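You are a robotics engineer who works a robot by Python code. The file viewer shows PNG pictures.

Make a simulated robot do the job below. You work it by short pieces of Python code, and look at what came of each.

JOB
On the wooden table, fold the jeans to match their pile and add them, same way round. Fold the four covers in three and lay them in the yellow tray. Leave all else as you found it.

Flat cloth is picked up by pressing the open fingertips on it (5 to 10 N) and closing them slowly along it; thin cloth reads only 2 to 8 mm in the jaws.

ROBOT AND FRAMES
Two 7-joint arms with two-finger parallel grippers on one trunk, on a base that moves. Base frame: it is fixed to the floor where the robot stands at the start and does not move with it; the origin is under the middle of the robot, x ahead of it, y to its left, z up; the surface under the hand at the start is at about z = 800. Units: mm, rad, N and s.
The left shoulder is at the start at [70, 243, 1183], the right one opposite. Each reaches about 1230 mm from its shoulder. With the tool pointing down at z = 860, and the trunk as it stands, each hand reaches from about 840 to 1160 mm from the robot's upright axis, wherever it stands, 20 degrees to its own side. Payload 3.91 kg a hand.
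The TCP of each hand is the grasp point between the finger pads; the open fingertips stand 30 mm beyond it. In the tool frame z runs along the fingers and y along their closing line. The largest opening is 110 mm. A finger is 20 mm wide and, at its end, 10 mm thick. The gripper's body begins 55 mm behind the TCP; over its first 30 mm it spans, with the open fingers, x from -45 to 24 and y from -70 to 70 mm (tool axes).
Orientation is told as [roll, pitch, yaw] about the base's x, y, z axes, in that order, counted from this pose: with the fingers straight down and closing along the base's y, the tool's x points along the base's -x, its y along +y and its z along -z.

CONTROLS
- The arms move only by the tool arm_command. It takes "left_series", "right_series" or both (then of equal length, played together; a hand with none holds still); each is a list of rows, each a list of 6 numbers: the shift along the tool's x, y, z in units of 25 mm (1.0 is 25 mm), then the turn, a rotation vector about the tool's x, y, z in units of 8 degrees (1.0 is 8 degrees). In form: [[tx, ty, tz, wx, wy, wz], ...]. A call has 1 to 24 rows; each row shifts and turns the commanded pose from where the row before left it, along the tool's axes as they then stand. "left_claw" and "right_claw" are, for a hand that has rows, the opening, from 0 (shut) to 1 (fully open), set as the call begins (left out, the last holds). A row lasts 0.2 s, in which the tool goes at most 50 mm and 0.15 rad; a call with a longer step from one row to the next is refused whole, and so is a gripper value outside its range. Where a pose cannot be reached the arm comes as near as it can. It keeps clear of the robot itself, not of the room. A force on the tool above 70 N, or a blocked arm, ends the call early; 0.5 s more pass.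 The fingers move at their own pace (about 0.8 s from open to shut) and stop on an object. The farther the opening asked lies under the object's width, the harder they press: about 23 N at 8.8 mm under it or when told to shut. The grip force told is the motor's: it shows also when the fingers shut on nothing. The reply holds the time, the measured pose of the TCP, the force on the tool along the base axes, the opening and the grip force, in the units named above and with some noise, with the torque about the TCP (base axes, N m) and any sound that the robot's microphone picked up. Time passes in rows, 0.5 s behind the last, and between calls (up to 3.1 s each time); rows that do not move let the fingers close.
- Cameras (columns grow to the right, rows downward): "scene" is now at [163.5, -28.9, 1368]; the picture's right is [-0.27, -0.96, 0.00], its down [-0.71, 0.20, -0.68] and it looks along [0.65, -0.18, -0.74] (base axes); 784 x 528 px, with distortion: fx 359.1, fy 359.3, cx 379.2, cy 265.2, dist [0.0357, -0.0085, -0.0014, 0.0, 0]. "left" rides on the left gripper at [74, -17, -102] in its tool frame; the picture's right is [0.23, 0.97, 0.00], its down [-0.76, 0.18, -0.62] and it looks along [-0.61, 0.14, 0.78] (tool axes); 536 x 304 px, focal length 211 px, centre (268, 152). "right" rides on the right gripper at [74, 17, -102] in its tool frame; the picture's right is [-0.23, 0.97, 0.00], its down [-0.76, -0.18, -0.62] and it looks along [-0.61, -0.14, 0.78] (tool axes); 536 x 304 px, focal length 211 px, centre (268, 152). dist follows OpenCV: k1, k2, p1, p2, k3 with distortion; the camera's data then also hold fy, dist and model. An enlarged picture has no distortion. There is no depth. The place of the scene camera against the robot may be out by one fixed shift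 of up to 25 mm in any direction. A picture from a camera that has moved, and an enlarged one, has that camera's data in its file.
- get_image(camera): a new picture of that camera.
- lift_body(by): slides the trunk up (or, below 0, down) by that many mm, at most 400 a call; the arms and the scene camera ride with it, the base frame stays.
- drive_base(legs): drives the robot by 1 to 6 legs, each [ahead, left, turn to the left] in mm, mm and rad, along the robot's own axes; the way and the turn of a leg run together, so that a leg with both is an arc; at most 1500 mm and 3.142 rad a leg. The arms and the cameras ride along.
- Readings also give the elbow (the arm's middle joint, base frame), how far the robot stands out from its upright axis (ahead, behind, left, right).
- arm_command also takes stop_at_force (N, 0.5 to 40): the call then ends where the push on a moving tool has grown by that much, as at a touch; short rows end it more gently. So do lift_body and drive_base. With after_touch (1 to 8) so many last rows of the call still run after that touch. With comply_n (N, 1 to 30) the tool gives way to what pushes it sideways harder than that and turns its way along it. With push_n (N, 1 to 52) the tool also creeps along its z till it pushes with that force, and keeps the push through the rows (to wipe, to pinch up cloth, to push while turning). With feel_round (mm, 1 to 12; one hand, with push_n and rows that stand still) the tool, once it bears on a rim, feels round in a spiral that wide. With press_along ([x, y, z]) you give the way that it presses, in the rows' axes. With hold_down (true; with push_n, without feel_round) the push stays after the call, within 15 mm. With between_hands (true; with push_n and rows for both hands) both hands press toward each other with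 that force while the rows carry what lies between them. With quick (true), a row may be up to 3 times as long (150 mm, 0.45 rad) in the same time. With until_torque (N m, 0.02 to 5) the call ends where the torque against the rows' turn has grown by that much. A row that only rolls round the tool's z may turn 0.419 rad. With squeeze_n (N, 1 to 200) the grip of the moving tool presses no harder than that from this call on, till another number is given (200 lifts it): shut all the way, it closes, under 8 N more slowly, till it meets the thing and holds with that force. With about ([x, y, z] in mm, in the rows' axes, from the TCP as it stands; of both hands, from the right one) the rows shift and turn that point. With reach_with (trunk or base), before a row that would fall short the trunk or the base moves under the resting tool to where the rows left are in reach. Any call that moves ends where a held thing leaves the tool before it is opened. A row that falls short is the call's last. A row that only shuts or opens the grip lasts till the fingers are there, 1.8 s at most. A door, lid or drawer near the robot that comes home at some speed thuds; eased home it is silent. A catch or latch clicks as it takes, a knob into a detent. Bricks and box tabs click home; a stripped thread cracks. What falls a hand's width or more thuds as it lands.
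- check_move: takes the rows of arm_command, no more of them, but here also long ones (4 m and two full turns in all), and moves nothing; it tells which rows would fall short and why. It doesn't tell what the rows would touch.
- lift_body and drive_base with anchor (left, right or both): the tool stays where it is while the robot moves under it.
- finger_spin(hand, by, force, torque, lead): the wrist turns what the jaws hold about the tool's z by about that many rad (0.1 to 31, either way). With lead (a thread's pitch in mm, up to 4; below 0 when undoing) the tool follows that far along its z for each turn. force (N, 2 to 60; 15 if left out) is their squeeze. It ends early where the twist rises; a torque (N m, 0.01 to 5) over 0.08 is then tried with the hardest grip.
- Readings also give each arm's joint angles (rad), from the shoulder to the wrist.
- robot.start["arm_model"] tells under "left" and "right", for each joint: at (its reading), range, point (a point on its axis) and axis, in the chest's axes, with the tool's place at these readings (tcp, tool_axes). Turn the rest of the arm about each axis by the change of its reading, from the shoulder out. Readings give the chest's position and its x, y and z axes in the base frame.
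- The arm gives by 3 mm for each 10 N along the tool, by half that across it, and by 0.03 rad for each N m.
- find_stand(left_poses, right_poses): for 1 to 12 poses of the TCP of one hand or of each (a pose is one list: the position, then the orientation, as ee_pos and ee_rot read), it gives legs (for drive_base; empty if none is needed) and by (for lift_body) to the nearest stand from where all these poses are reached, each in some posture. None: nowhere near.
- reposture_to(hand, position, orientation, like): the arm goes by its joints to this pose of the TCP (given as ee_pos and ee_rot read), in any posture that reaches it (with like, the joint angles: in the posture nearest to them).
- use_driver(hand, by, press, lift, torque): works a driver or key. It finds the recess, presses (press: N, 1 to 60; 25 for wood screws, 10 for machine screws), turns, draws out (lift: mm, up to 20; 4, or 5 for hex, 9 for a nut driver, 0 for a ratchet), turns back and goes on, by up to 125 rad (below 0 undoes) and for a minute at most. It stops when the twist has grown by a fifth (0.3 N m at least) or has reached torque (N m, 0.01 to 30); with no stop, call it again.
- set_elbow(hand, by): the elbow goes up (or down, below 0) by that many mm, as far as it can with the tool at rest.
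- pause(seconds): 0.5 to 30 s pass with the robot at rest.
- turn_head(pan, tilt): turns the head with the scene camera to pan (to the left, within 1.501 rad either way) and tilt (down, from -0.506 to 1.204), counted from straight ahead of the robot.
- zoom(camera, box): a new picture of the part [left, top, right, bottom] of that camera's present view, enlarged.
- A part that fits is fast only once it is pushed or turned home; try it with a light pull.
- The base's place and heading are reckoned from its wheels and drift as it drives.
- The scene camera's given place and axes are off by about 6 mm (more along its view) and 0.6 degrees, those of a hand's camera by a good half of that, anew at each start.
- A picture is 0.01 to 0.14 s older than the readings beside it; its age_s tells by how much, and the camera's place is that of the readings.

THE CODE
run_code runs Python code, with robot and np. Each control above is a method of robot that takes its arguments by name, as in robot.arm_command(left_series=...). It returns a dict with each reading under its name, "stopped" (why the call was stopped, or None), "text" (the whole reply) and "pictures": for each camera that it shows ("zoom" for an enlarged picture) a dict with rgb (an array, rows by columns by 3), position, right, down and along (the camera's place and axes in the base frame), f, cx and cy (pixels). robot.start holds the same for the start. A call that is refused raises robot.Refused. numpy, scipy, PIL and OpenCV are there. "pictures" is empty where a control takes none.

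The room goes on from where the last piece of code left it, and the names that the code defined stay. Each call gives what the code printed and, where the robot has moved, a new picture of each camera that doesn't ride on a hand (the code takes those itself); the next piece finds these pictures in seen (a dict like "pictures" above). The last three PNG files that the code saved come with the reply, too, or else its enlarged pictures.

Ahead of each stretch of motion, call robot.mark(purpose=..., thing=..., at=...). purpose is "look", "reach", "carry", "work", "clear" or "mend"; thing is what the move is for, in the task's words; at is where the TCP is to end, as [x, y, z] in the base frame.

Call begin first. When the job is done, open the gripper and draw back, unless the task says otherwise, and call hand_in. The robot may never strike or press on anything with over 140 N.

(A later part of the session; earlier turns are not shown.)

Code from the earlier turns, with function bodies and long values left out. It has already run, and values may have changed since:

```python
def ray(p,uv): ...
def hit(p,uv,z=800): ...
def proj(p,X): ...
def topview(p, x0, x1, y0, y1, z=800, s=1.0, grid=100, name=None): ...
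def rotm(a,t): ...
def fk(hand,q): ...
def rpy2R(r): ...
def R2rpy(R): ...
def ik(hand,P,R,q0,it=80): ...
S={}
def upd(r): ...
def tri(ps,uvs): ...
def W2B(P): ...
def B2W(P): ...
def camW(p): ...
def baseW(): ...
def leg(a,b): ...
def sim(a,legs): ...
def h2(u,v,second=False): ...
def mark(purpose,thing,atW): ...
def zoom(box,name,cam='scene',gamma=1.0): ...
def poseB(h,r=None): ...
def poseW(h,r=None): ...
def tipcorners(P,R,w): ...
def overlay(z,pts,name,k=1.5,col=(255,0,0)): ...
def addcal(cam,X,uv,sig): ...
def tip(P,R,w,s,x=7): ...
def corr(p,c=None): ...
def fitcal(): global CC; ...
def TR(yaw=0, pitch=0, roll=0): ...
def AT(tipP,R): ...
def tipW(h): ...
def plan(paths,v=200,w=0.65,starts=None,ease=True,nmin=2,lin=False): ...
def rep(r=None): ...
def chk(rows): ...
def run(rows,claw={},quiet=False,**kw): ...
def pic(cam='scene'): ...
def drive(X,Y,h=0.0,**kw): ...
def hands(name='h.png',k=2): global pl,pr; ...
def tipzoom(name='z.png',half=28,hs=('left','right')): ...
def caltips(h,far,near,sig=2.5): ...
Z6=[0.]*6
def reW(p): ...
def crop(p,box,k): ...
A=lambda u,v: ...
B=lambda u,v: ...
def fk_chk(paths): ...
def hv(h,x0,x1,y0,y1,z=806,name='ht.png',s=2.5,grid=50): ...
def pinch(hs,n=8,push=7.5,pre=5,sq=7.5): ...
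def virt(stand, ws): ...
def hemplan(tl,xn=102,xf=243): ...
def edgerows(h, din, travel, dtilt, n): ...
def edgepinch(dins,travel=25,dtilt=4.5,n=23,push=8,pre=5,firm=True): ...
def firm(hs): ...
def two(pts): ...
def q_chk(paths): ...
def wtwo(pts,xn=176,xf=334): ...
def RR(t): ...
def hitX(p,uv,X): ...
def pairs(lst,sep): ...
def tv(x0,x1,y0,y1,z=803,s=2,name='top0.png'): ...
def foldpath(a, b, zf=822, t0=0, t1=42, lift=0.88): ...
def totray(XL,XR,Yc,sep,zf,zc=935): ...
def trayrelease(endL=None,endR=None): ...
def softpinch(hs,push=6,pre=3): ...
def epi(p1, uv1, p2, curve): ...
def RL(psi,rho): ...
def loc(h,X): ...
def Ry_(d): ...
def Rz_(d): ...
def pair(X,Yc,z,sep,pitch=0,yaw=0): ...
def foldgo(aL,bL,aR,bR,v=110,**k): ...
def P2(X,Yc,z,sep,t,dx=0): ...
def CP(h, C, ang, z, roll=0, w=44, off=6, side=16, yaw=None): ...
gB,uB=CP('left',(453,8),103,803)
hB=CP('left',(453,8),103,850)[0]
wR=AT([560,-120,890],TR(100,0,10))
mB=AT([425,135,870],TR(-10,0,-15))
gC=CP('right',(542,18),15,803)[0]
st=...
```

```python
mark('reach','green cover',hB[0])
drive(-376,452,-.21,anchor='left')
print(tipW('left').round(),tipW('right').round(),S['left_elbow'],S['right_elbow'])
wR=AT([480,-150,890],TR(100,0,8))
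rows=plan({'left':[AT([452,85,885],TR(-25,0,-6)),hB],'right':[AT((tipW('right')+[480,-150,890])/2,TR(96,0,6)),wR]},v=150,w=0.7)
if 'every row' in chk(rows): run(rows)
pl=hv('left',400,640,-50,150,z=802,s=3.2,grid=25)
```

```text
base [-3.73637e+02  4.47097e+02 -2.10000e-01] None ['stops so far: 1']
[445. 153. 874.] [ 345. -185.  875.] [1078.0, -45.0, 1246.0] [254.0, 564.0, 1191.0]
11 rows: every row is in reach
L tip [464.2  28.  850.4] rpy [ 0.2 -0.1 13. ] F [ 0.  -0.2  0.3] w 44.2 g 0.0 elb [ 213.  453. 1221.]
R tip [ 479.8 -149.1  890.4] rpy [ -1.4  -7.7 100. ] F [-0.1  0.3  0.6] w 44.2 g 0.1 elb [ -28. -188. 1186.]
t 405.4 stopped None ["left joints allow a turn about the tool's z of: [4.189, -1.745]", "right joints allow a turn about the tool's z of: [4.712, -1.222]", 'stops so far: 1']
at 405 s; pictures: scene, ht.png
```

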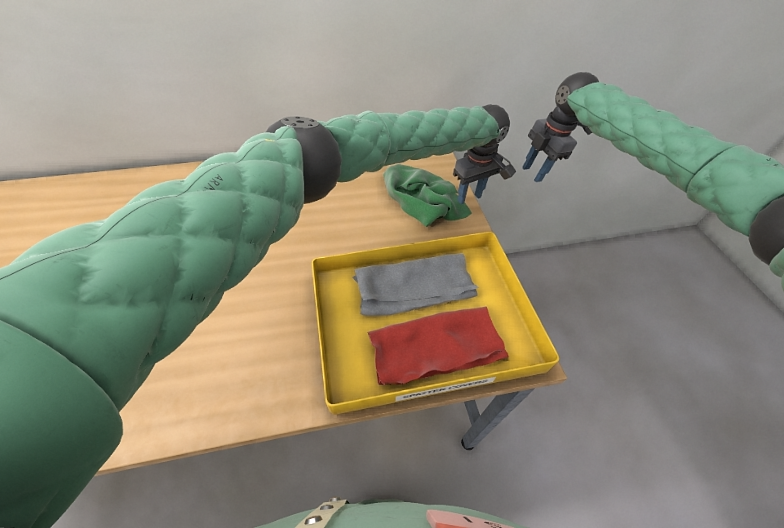

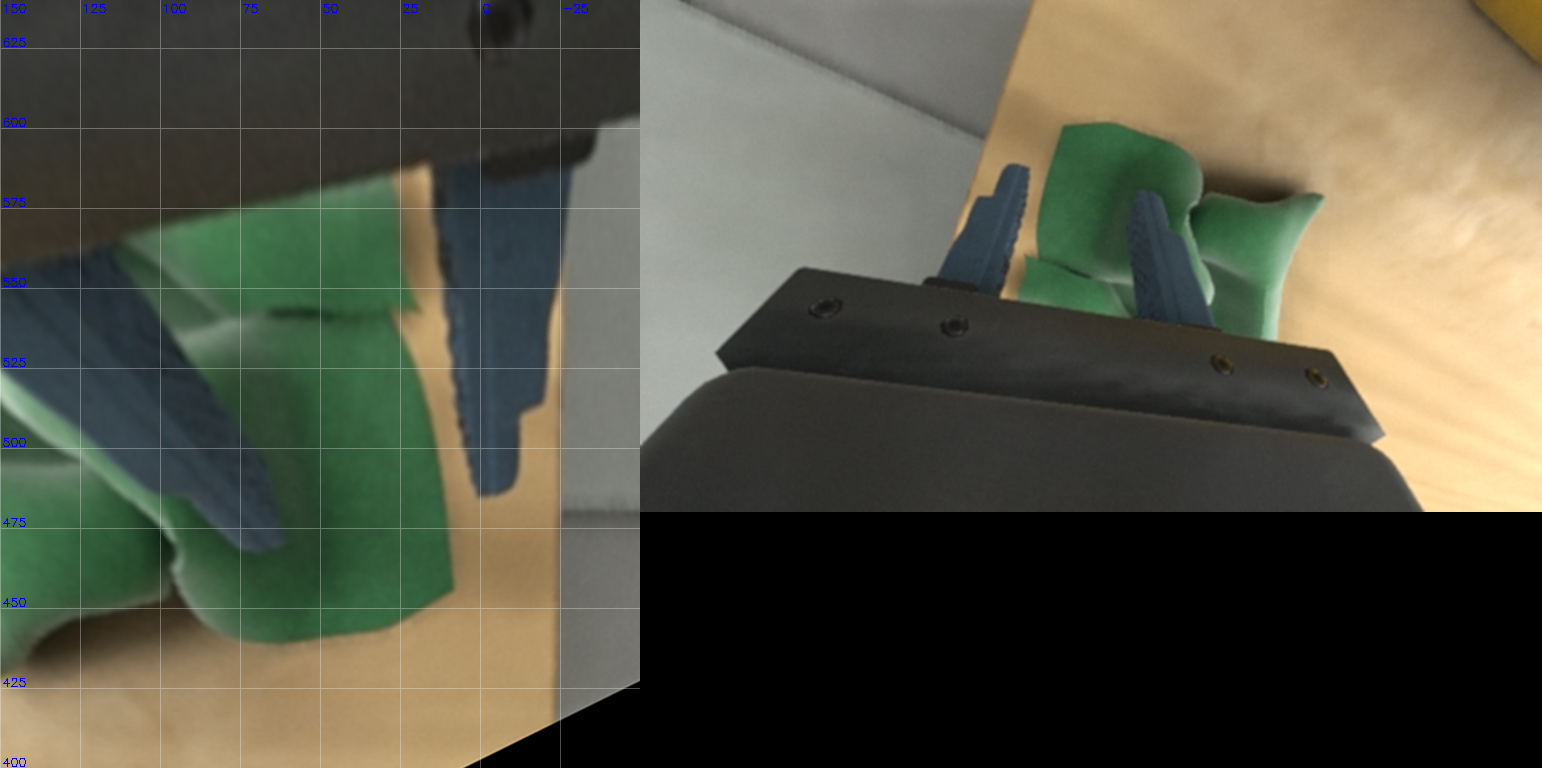

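```python
gB,uB=CP('left',(456,8),101,805,w=41,off=7,side=14)
mark('reach','green cover',gB[0])
rows=plan({'left':[(gB[0]+[0,0,22],gB[1]),gB]},v=80)
if 'every row' in chk(rows):
    run(rows,claw={'left':.37},quiet=True)
    edgepinch({'left':uB},travel=17,dtilt=0,n=17,push=7,pre=3,firm=False)
    run({'left':[Z6]},claw={'left':0},squeeze_n=12)
pl=hv('left',400,640,-50,150,z=802,s=3.2,grid=25)
```

```text
4 rows: every row is in reach
pressed [(array([467.7,  23.6, 801.8]), [0.7, -1.7, 7.5], [0.06, -0.2, -0.05])]
soft 413.7 [(array([464.5,  39.1, 801.8]), 3.4, 7.1)]
L tip [464.3  39.1 801.8] rpy [-0.1  0.4 10.9] F [ 0.9 -1.5  7.5] w 3.3 g 11.2 elb [ 199.  447. 1190.]
R tip [ 480.1 -149.3  889.9] rpy [ -1.4  -7.7 100. ] F [-0.1  0.4  0. ] w 44.2 g 0.1 elb [ -28. -187. 1185.]
t 414.2 stopped None ['left_mean force: [-1.68, -0.01, 7.4]', 'right_mean force: [0.3, -0.17, 0.0]', "left joints allow a turn about the tool's z of: [4.189, -1.745]", 'stops so far: 1']
at 414 s; pictures: scene, ht.png
```

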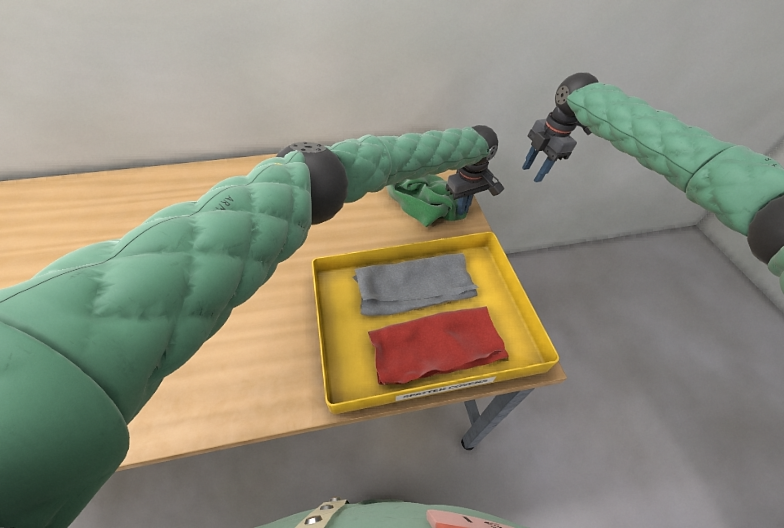

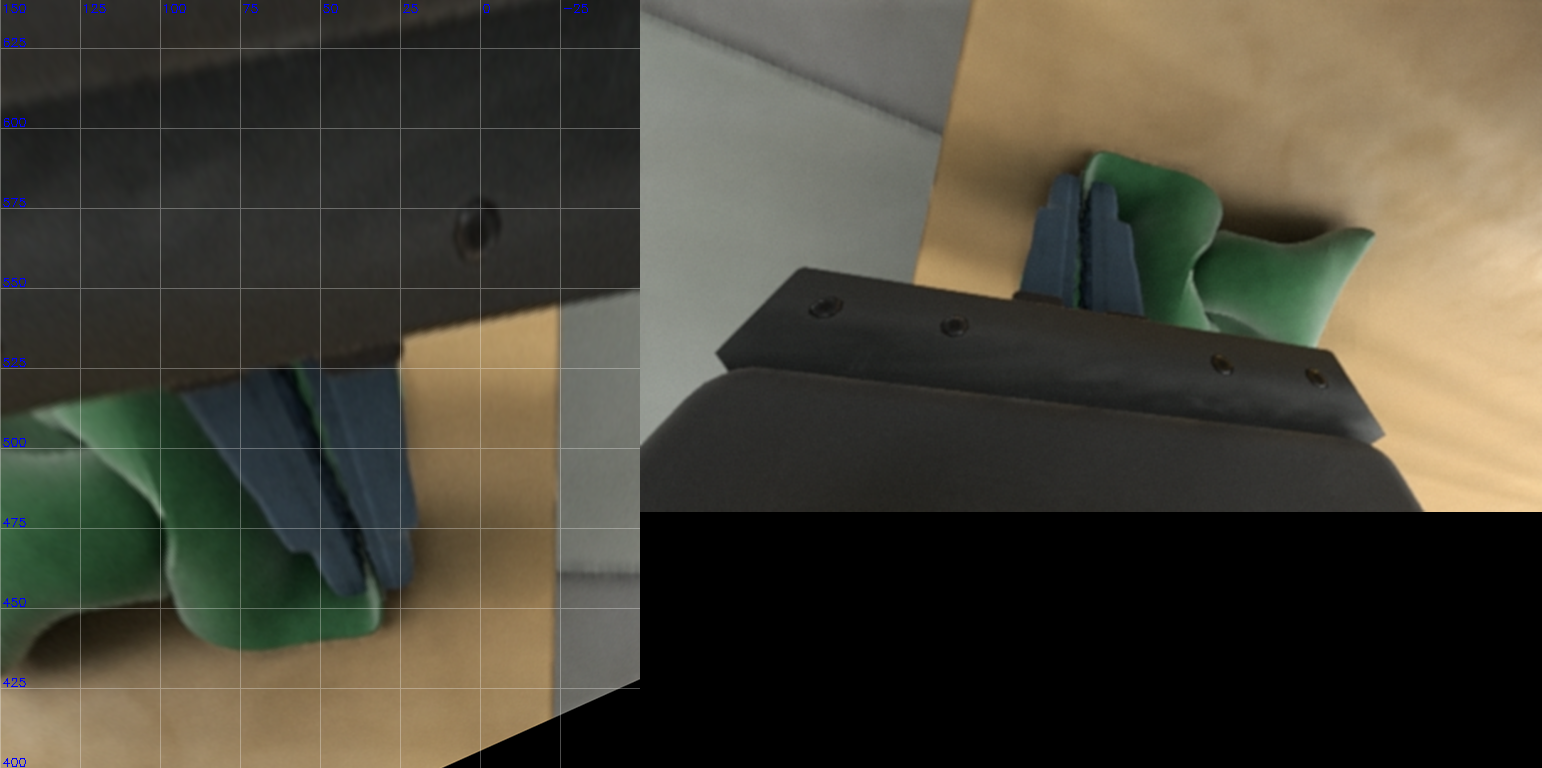

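```python
hC=CP('right',(540,8),15,868,roll=3)[0]
L=[AT([456,48,845],TR(8,0,-4)),AT([443,105,868],TR(-8,0,-12)),AT([436,140,868],TR(-20,0,-17))]
R_=[AT([505,-130,890],TR(101,0,8)),AT([540,-60,885],TR(103,0,6)),hC]
mark('work','green cover',L[-1][0])
rows=plan({'left':L,'right':R_},v=110)
if 'every row' in chk(rows): run(rows)
pr=hv('right',440,680,-40,170,z=803,s=3.2,grid=25)
z3=zoom([150,20,350,190],'z3.png',cam='right',gamma=0.6)
z1=corr(zoom([380,150,500,235],'z1.png',gamma=0.7))
```

```text
11 rows: every row is in reach
L tip [435.3 140.8 864.9] rpy [-15.9  -5.9 -19.4] F [-0.2 -0.   0.3] w 3.1 g 10.8 elb [ 256.  667. 1204.]
R tip [551.2  27.3 868.8] rpy [  0.   -3.3 105.2] F [-0.   0.1  0.2] w 44.2 g 0.0 elb [  58.  -85. 1178.]
t 416.9 stopped None ["left joints allow a turn about the tool's z of: [3.84, -2.094]", "right joints allow a turn about the tool's z of: [4.712, -1.396]", 'stops so far: 1']
at 417 s; pictures: scene, ht.png, z3.png, z1.png
```

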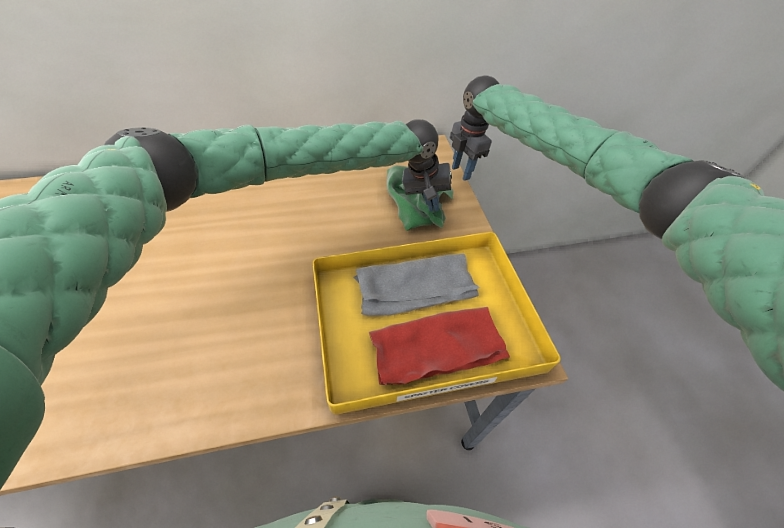

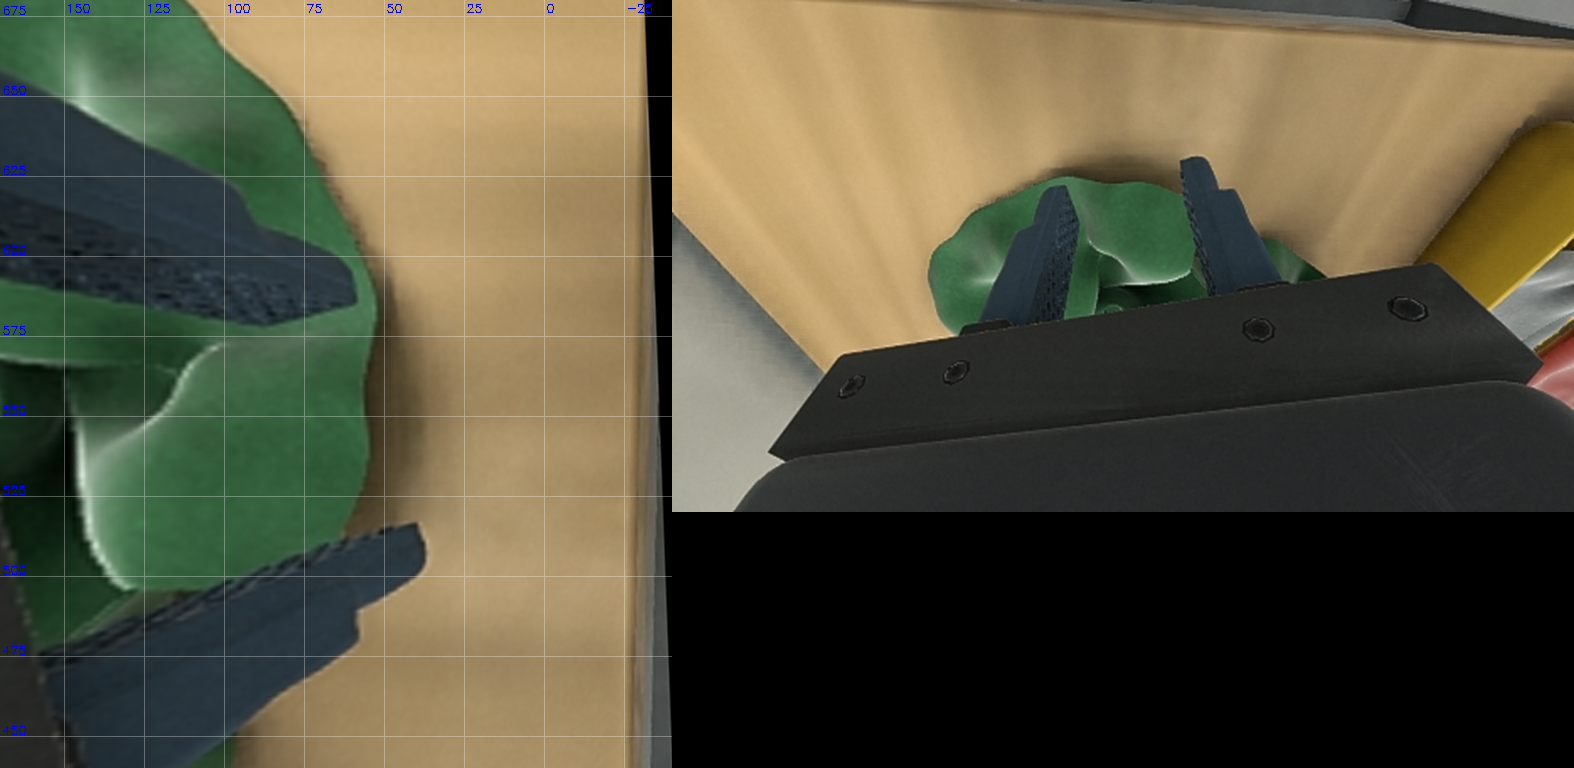

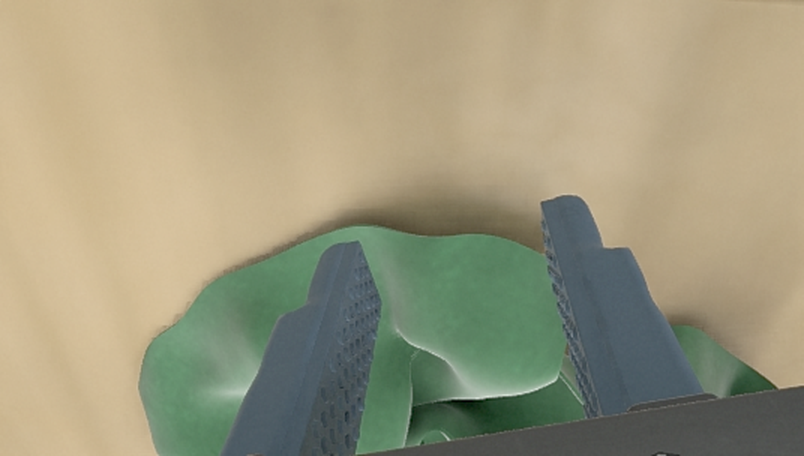

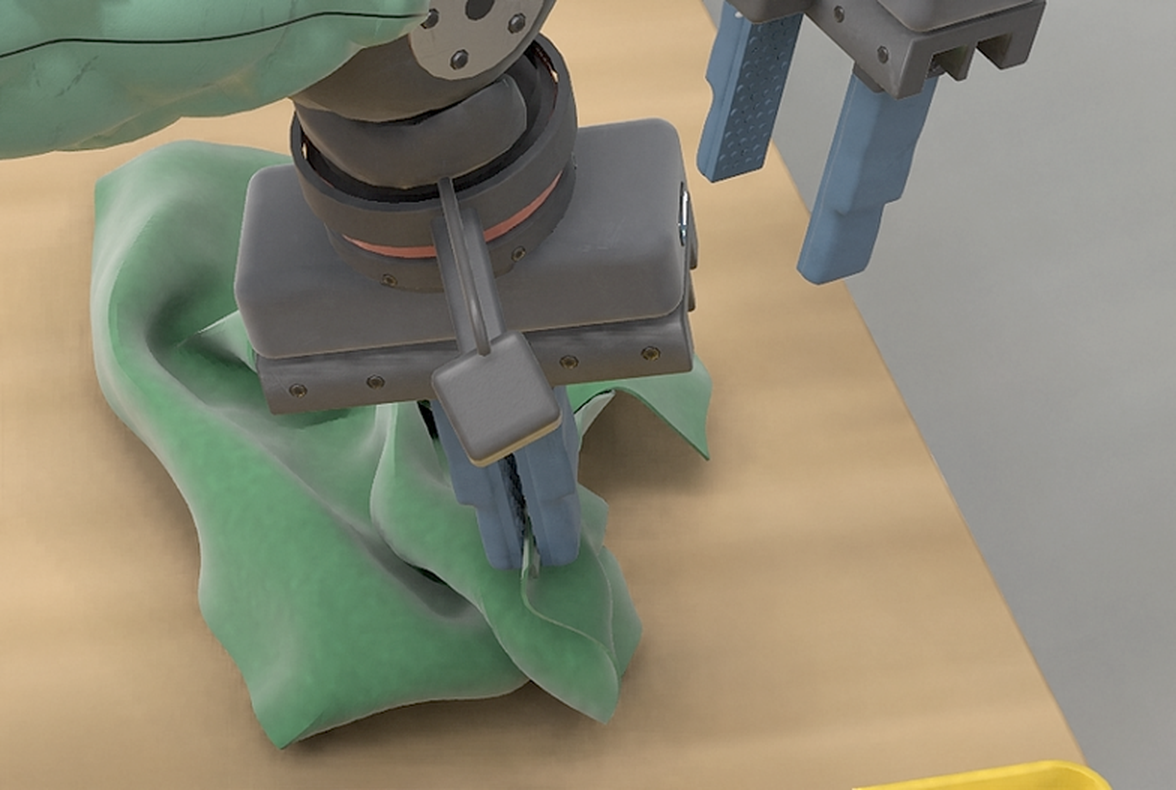

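```python
print(hit(z1,[B(709,460)],802).round(),hit(z1,[B(709,460)],812).round(),hit(z3,[B(548,254)],802).round(),hit(z3,[B(548,254)],812).round())
print(tri([z1,z3],[B(709,460),B(548,254)]))
print(tri([z1,z3],[B(615,390),B(560,378)]))
lg=[(548,254),(500,238),(460,233),(420,235),(365,226),(300,242)]
for uv in [(708,430),(712,385),(700,358)]: print('long',epi(z1,uv,z3,lg))
sh=[(550,256),(562,310),(566,350),(560,378)]
for uv in [(690,440),(665,415),(640,395)]: print('short',epi(z1,uv,z3,sh))
z2=zoom([120,60,400,200],'z2.png',cam='left',gamma=0.65)
```

```text
[[522.  51. 802.]] [[512.  56. 812.]] [[510.  63. 802.]] [[513.  57. 812.]]
(array([512.50183461,  56.47263972, 812.10081038]), [0.7, 0.7])
(array([509.97954387,  90.52479493, 847.25783907]), [2.4, 2.4])
long (array([524.,  53., 813.]), 0.0, array([521., 245.]))
long (array([539.,  47., 817.]), 0.0, array([482., 236.]))
long (array([552.,  47., 817.]), 0.1, array([447., 234.]))
short (array([510.,  65., 824.]), 0.0, array([557., 289.]))
short (array([508.,  76., 839.]), 0.0, array([565., 338.]))
short (array([509.,  85., 847.]), 0.0, array([561., 372.]))
at 417 s; pictures: z2.png
```

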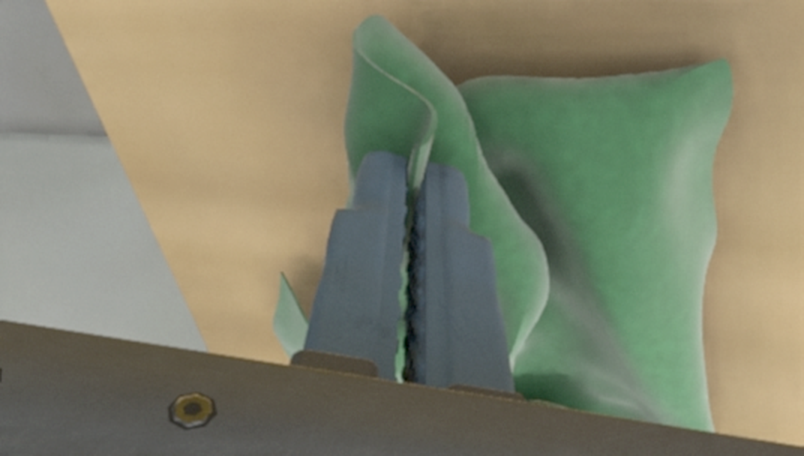

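```python
gC=AT([525,60,805],TR(90)); tl=tipW('left')
mark('reach','green cover',gC[0])
rows=plan({'left':[AT(tl+[0,0,2],TR(-40,0,-21)),AT(tl+[0,0,3],TR(-48,0,-23))],'right':[AT([527,57,850],TR(92)),gC]},v=70)
if 'every row' in chk(rows):
    run(rows,claw={'right':.37})
pr=hv('right',440,680,-40,170,z=803,s=3.2,grid=25)
z1=corr(zoom([380,150,500,235],'z1.png',gamma=0.7))
```

```text
8 rows: every row is in reach
L tip [435.7 140.7 867.1] rpy [-16.3 -17.  -45.2] F [-0.5 -0.2  0. ] w 3.1 g 10.9 elb [ 253.  687. 1198.]
R tip [525.   60.4 804.8] rpy [ 0.1  0.2 90.1] F [0.3 0.3 0.1] w 41.2 g 0.1 elb [  44.  -75. 1140.]
t 419.6 stopped None ["left joints allow a turn about the tool's z of: [3.316, -2.618]", "right joints allow a turn about the tool's z of: [4.712, -1.745]", 'stops so far: 1']
at 420 s; pictures: scene, ht.png, z1.png
```

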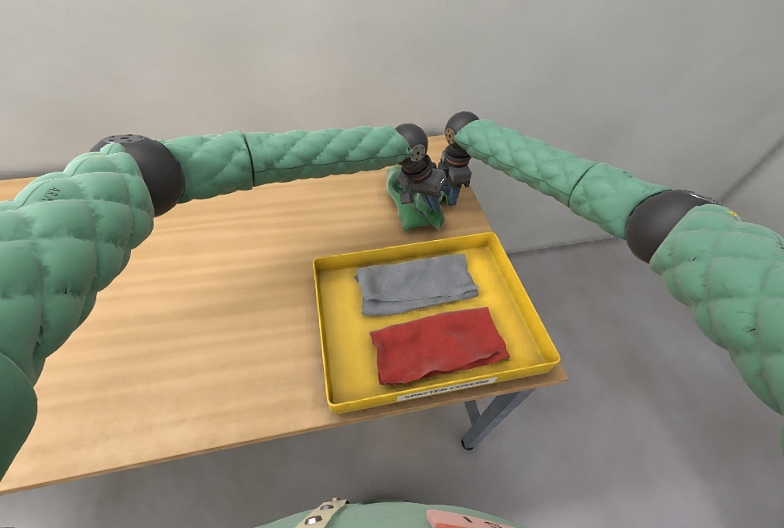

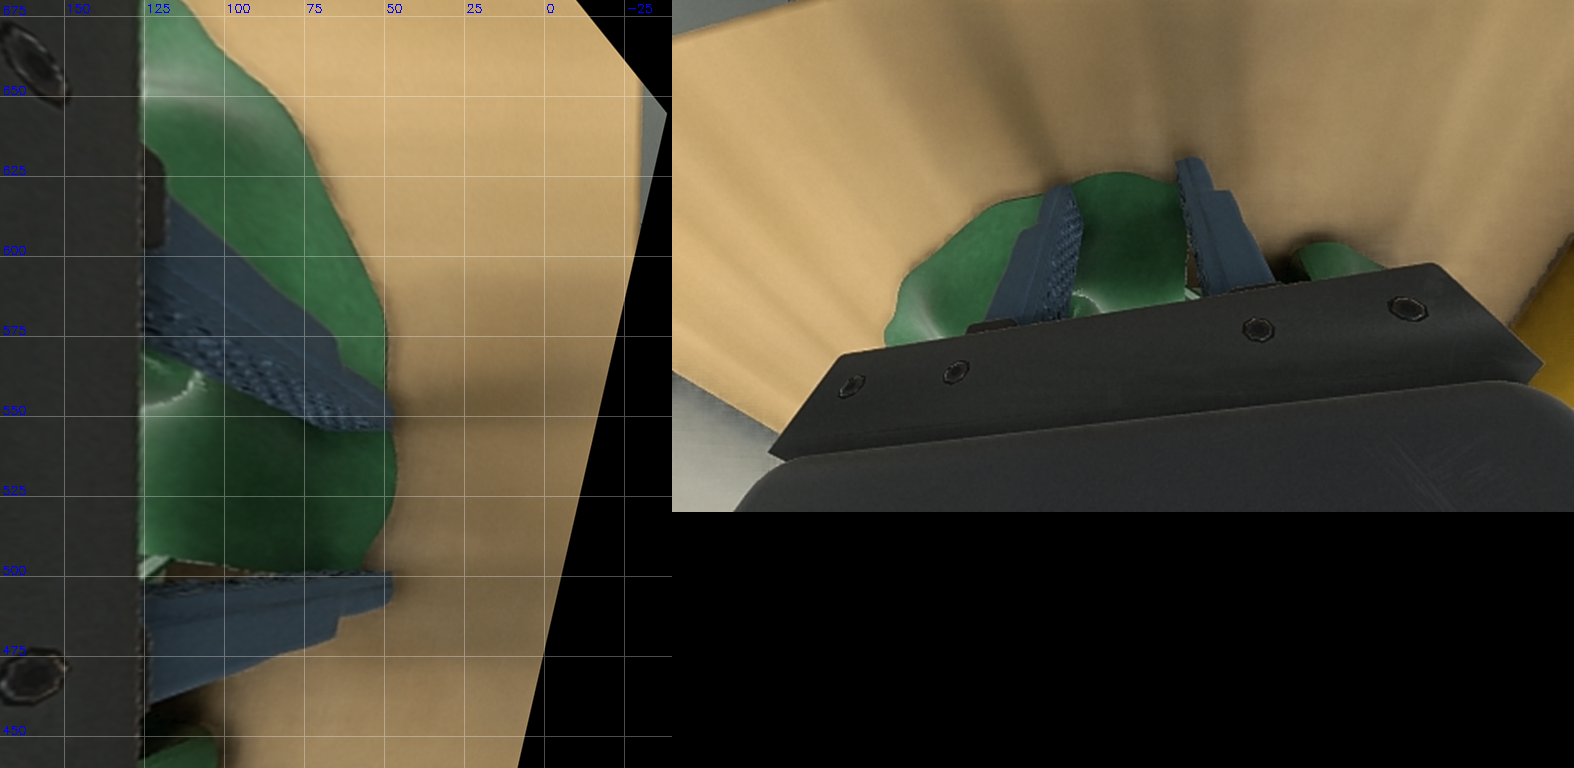

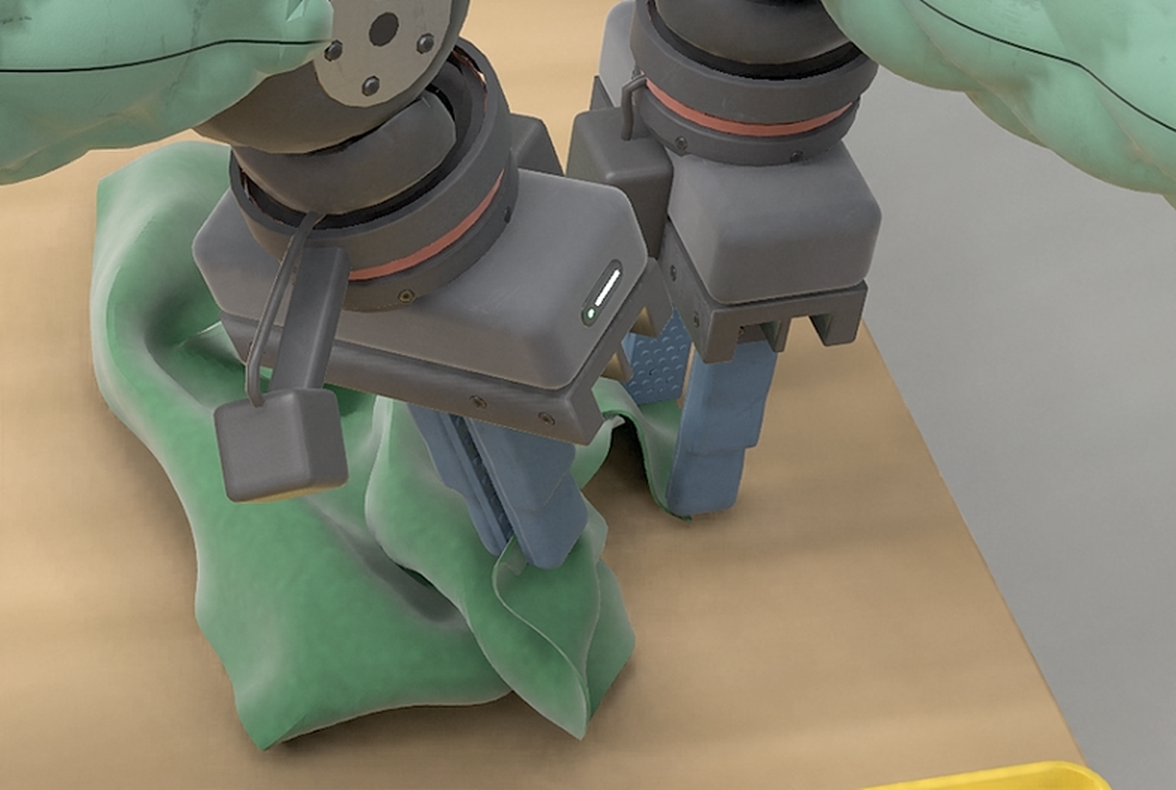

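```python
mark('reach','green cover',poseW('right')[0])
edgepinch({'right':[1,0,0]},travel=8,dtilt=0,n=17,push=7,pre=3,firm=False)
run({'right':[Z6]},claw={'right':0},squeeze_n=12)
pr=hv('right',440,680,-40,170,z=803,s=3.2,grid=25)
z1=corr(zoom([380,150,500,235],'z1.png',gamma=0.7))
```

```text
pressed [(array([525. ,  60.5, 801.7]), [-0.7, 0.7, 8.1], [0.03, -0.01, 0.03])]
soft 426.7 [(array([532.7,  60.5, 801.8]), 3.0, 7.5)]
L tip [435.6 140.8 867.3] rpy [-16.3 -17.  -45.2] F [-0.4  0.   0. ] w 3.1 g 10.8 elb [ 252.  686. 1197.]
R tip [533.7  60.4 801.9] rpy [-0.1  0.1 89.9] F [-1.6  0.5  6.7] w 2.9 g 11.3 elb [  51.  -65. 1139.]
t 427.5 stopped None ['left_mean force: [0.11, 0.48, 0.07]', 'right_mean force: [0.59, 1.65, 6.96]', "right joints allow a turn about the tool's z of: [4.712, -1.745]", 'stops so far: 1']
at 428 s; pictures: scene, ht.png, z1.png
```

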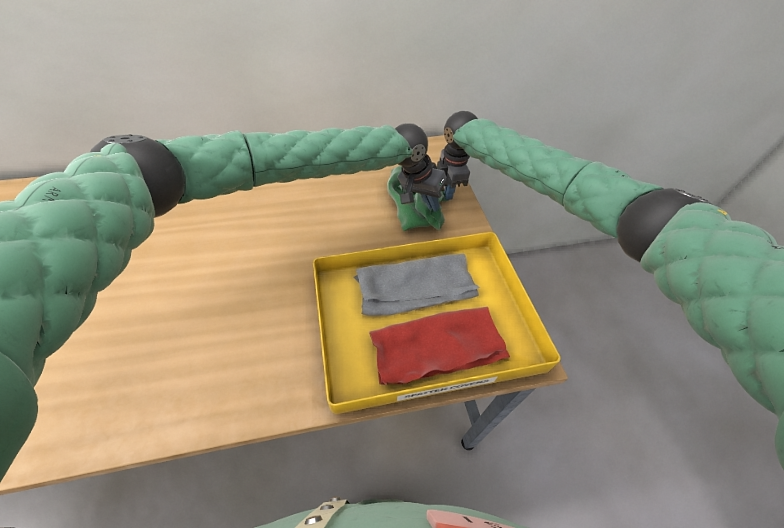

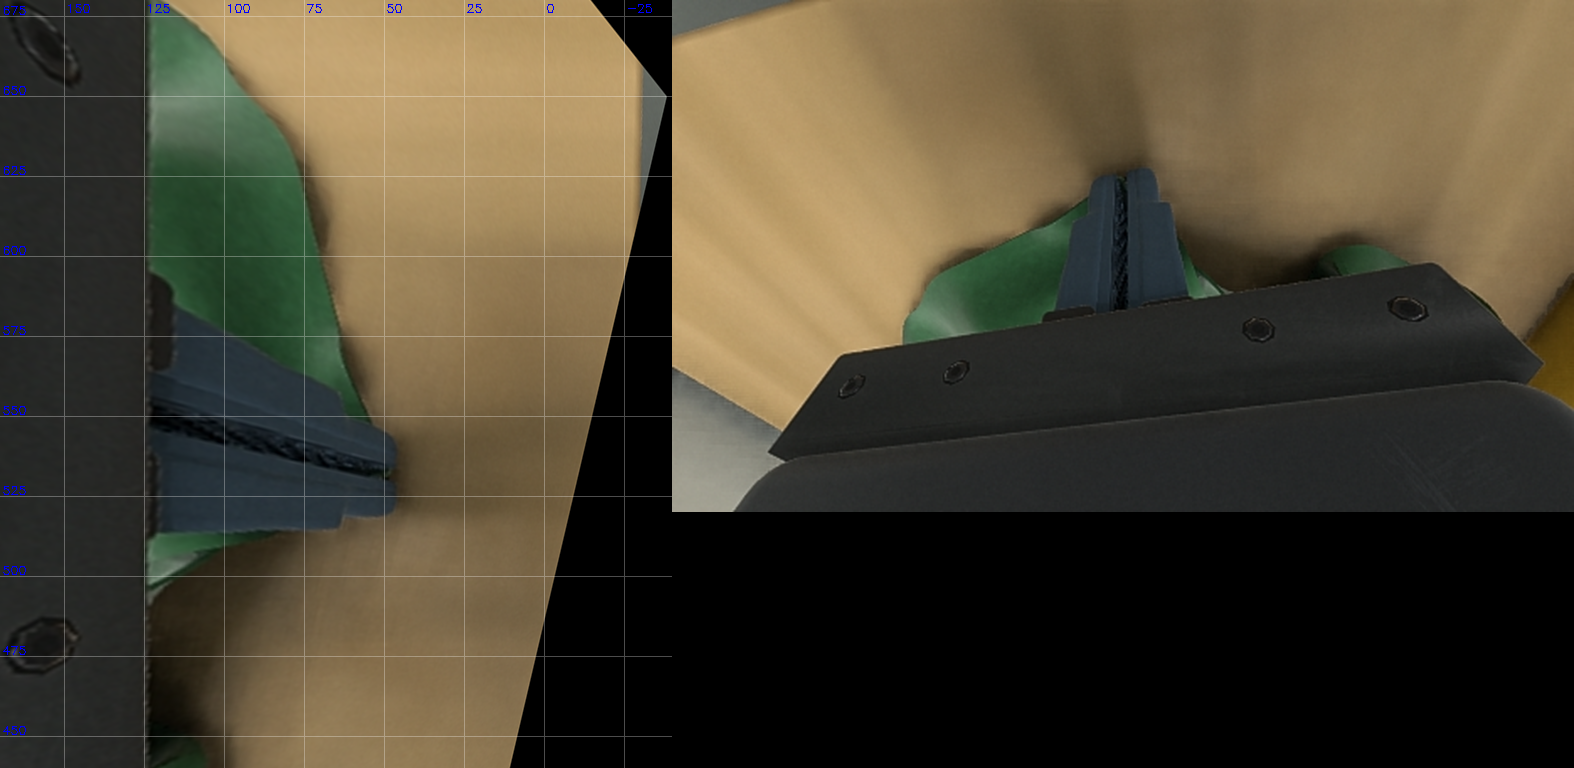

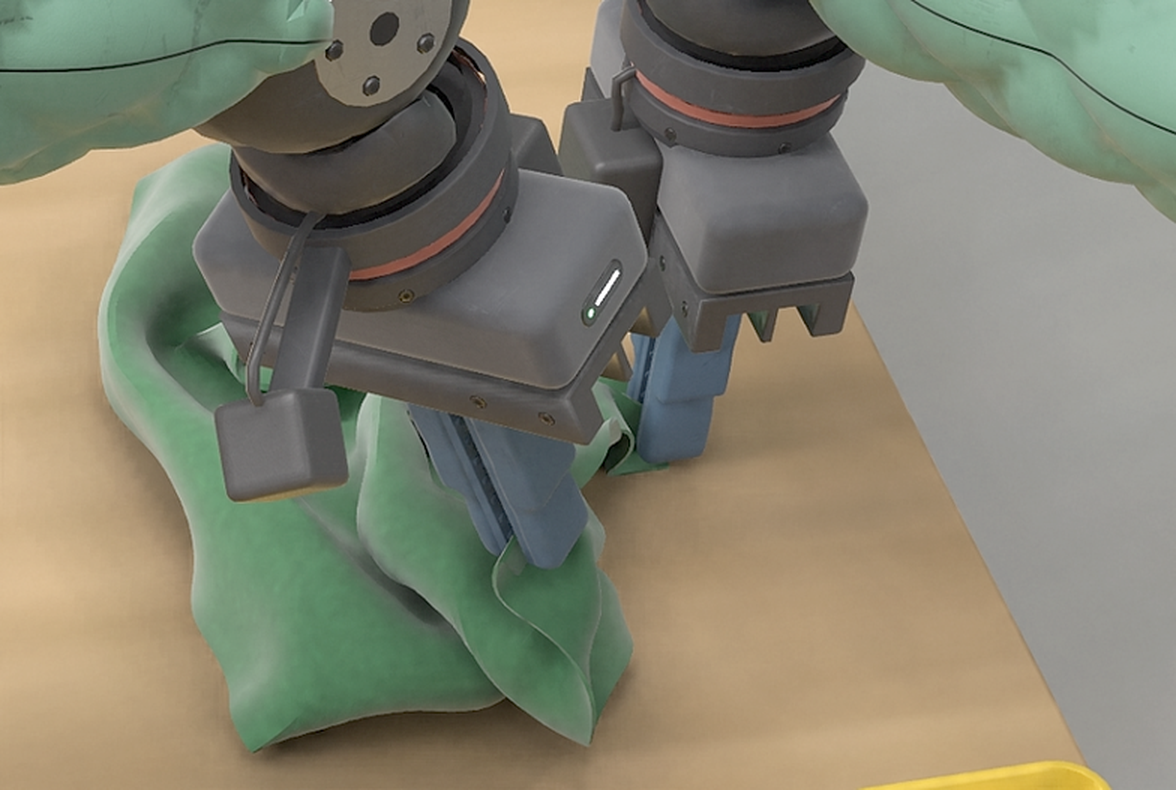

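```python
ORI={'left':TR(-90,0,-6),'right':TR(90,0,6)}
p3=pair(510,225,1215,238,0,-12); p2=pair(500,175,1060,215,0,5)
L=[AT([445,175,915],TR(-58,0,-18)),p2[0],p3[0]]
R_=[AT([530,55,885],TR(95,0,4)),p2[1],p3[1]]
mark('work','green cover',L[-1][0])
rows=plan({'left':L,'right':R_},v=170)
if 'every row' in chk(rows): run(rows)
z1=corr(zoom([270,0,520,260],'z1.png',gamma=0.8))
```

```text
15 rows: every row is in reach
L tip [ 532.9  340.5 1216.7] rpy [   0.2   -5.8 -102. ] F [-0.3  0.3 -0.3] w 3.1 g 10.0 elb [ 268.  798. 1419.]
R tip [ 484.9  109.  1212.2] rpy [ 0.3 -5.7 78. ] F [ 0.2  0.2 -0.1] w 2.9 g 11.1 elb [  51. -148. 1293.]
t 431.7 stopped None ["left joints allow a turn about the tool's z of: [2.269, -3.665]", "right joints allow a turn about the tool's z of: [3.84, -2.094]", 'stops so far: 1']
at 432 s; pictures: scene, z1.png
```

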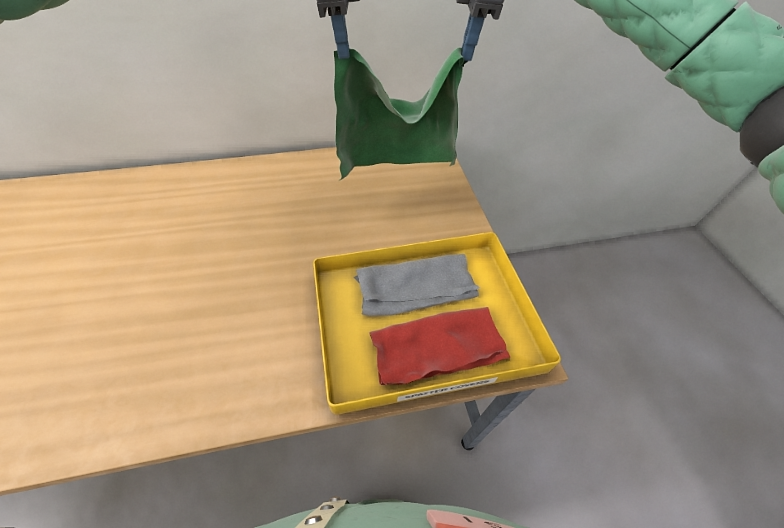

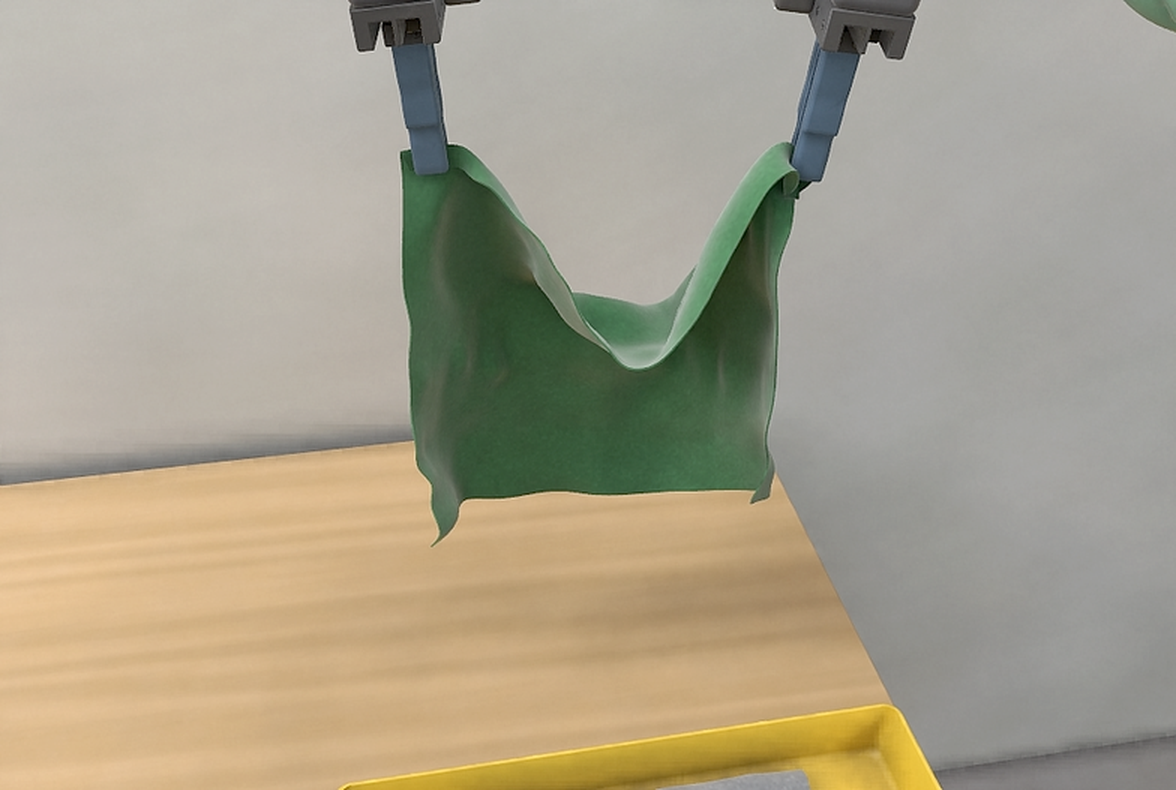

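```python
mark('carry','green cover',[534,700,1245])
drive(-378,620,0)
print(tipW('left').round(),tipW('right').round())
Xc=325; sepG=352
way=pairs([(470,690,1190,0,25),(385,810,1150,0,60),(Xc,885,1100,0,90),(Xc,850,1040,3,90),(Xc,765,945,10,90),(Xc,680,868,18,90),(Xc,628,818,28,90)],sepG)
print(q_chk(way))
```

```text
base [-3.77735e+02  6.25050e+02 -2.00000e-03] None ['stops so far: 1']
[ 531.  713. 1217.] [ 532.  477. 1212.]
OK
at 435 s; pictures: scene
```

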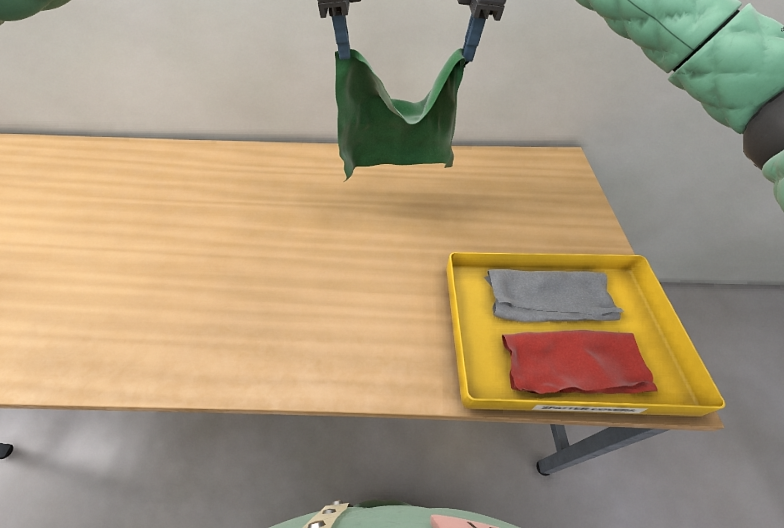

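```python
ps=[pair(480,680,1190,310,0,22),pair(390,805,1150,340,0,58),pair(Xc,885,1105,346,0,90)]
mark('work','green cover',ps[-1][0][0])
rows=plan({'left':[p[0] for p in ps],'right':[p[1] for p in ps]},v=190,w=0.6)
if 'every row' in chk(rows): run(rows)
print(S['left_joint angles'],S['right_joint angles'])
z1=corr(zoom([130,40,400,330],'z1.png',gamma=0.8))
hands()
```

```text
16 rows: every row is in reach
L tip [ 152.   884.6 1104.6] rpy [-0.1 -6.2 -0. ] F [-0.1  0.2 -0.3] w 3.1 g 10.8 elb [ -58. 1347. 1371.]
R tip [ 498.4  884.2 1104.4] rpy [  0.2  -5.8 179.8] F [-0.4  0.2 -0.2] w 2.9 g 11.1 elb [ 217.  473. 1292.]
t 438.5 stopped None ["left joints allow a turn about the tool's z of: [4.189, -1.745]", "right joints allow a turn about the tool's z of: [5.236, -0.873]", 'stops so far: 1']
[1.545, 1.155, -1.676, 2.44, 1.351, -1.468, 1.3] [1.386, -0.105, -1.323, 0.955, 1.346, -1.723, -2.11]
at 440 s; pictures: scene, z1.png, h.png
```

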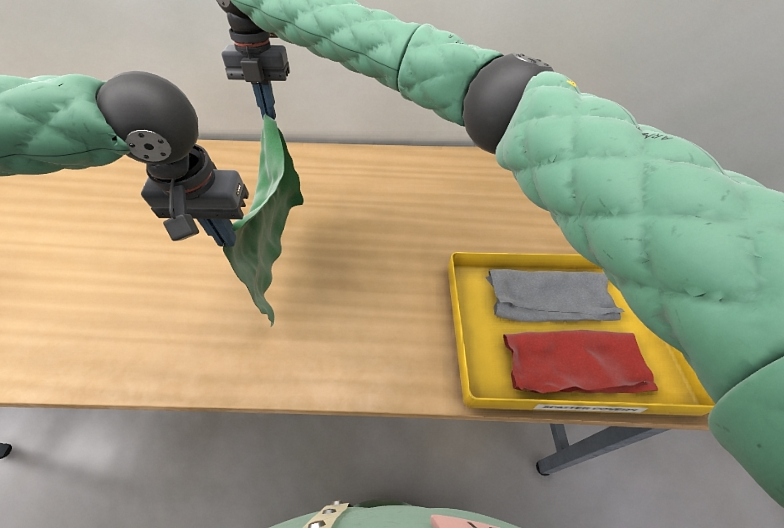

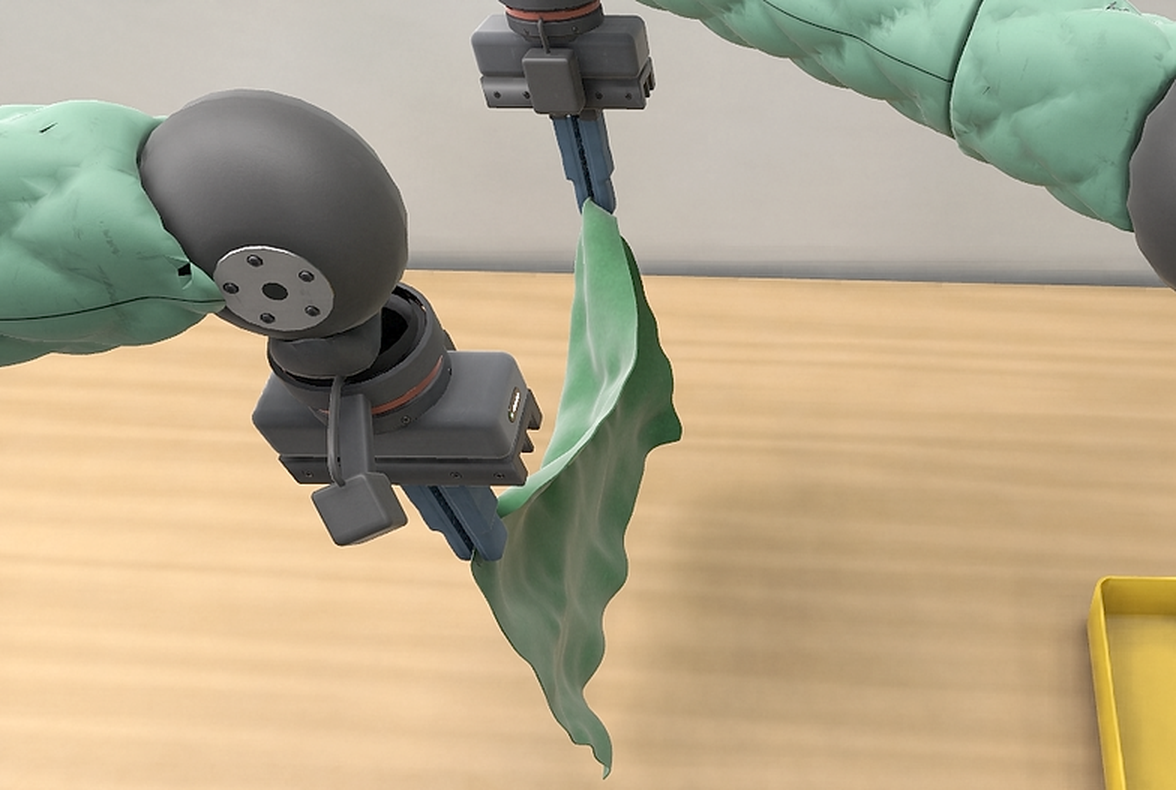

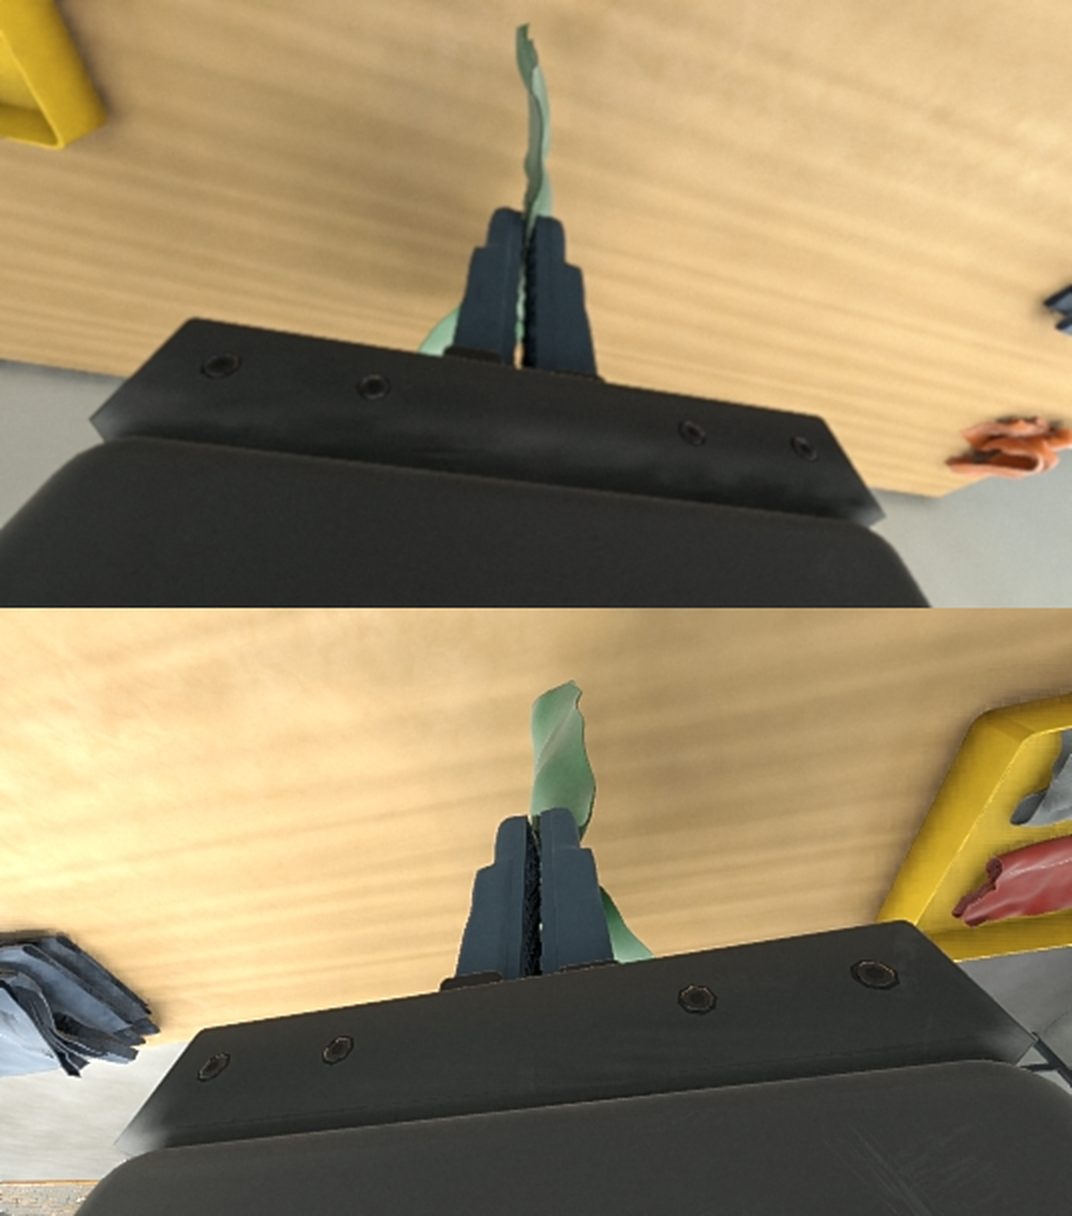

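```python
way=pairs([(Xc,868,1058,2,90),(Xc,835,1018,4,90),(Xc,755,938,10,90),(Xc,675,868,18,90)],362)
mark('work','green cover',way['left'][-1][0])
rows=plan(way,v=160)
if 'every row' in chk(rows): run(rows)
print(S['left_joint angles'],S['right_joint angles'])
hands()
```

```text
12 rows: every row is in reach
L tip [144.5 674.3 866.5] rpy [17.9 -5.5 -1.7] F [ 0.2  0.1 -0.3] w 3.1 g 10.6 elb [ 156. 1087. 1215.]
R tip [506.7 675.3 867.6] rpy [ -18.2   -5.9 -178. ] F [0.  0.3 0.2] w 2.9 g 11.0 elb [ 158.  264. 1135.]
t 443.3 stopped None ["left joints allow a turn about the tool's z of: [4.887, -1.571]", "right joints allow a turn about the tool's z of: [5.76, -0.524]", 'stops so far: 1']
[1.253, 0.485, -1.894, 2.11, 1.014, -1.658, 1.723] [1.065, 0.283, -1.269, 1.168, 1.363, -1.351, -2.379]
at 444 s; pictures: scene, h.png
```

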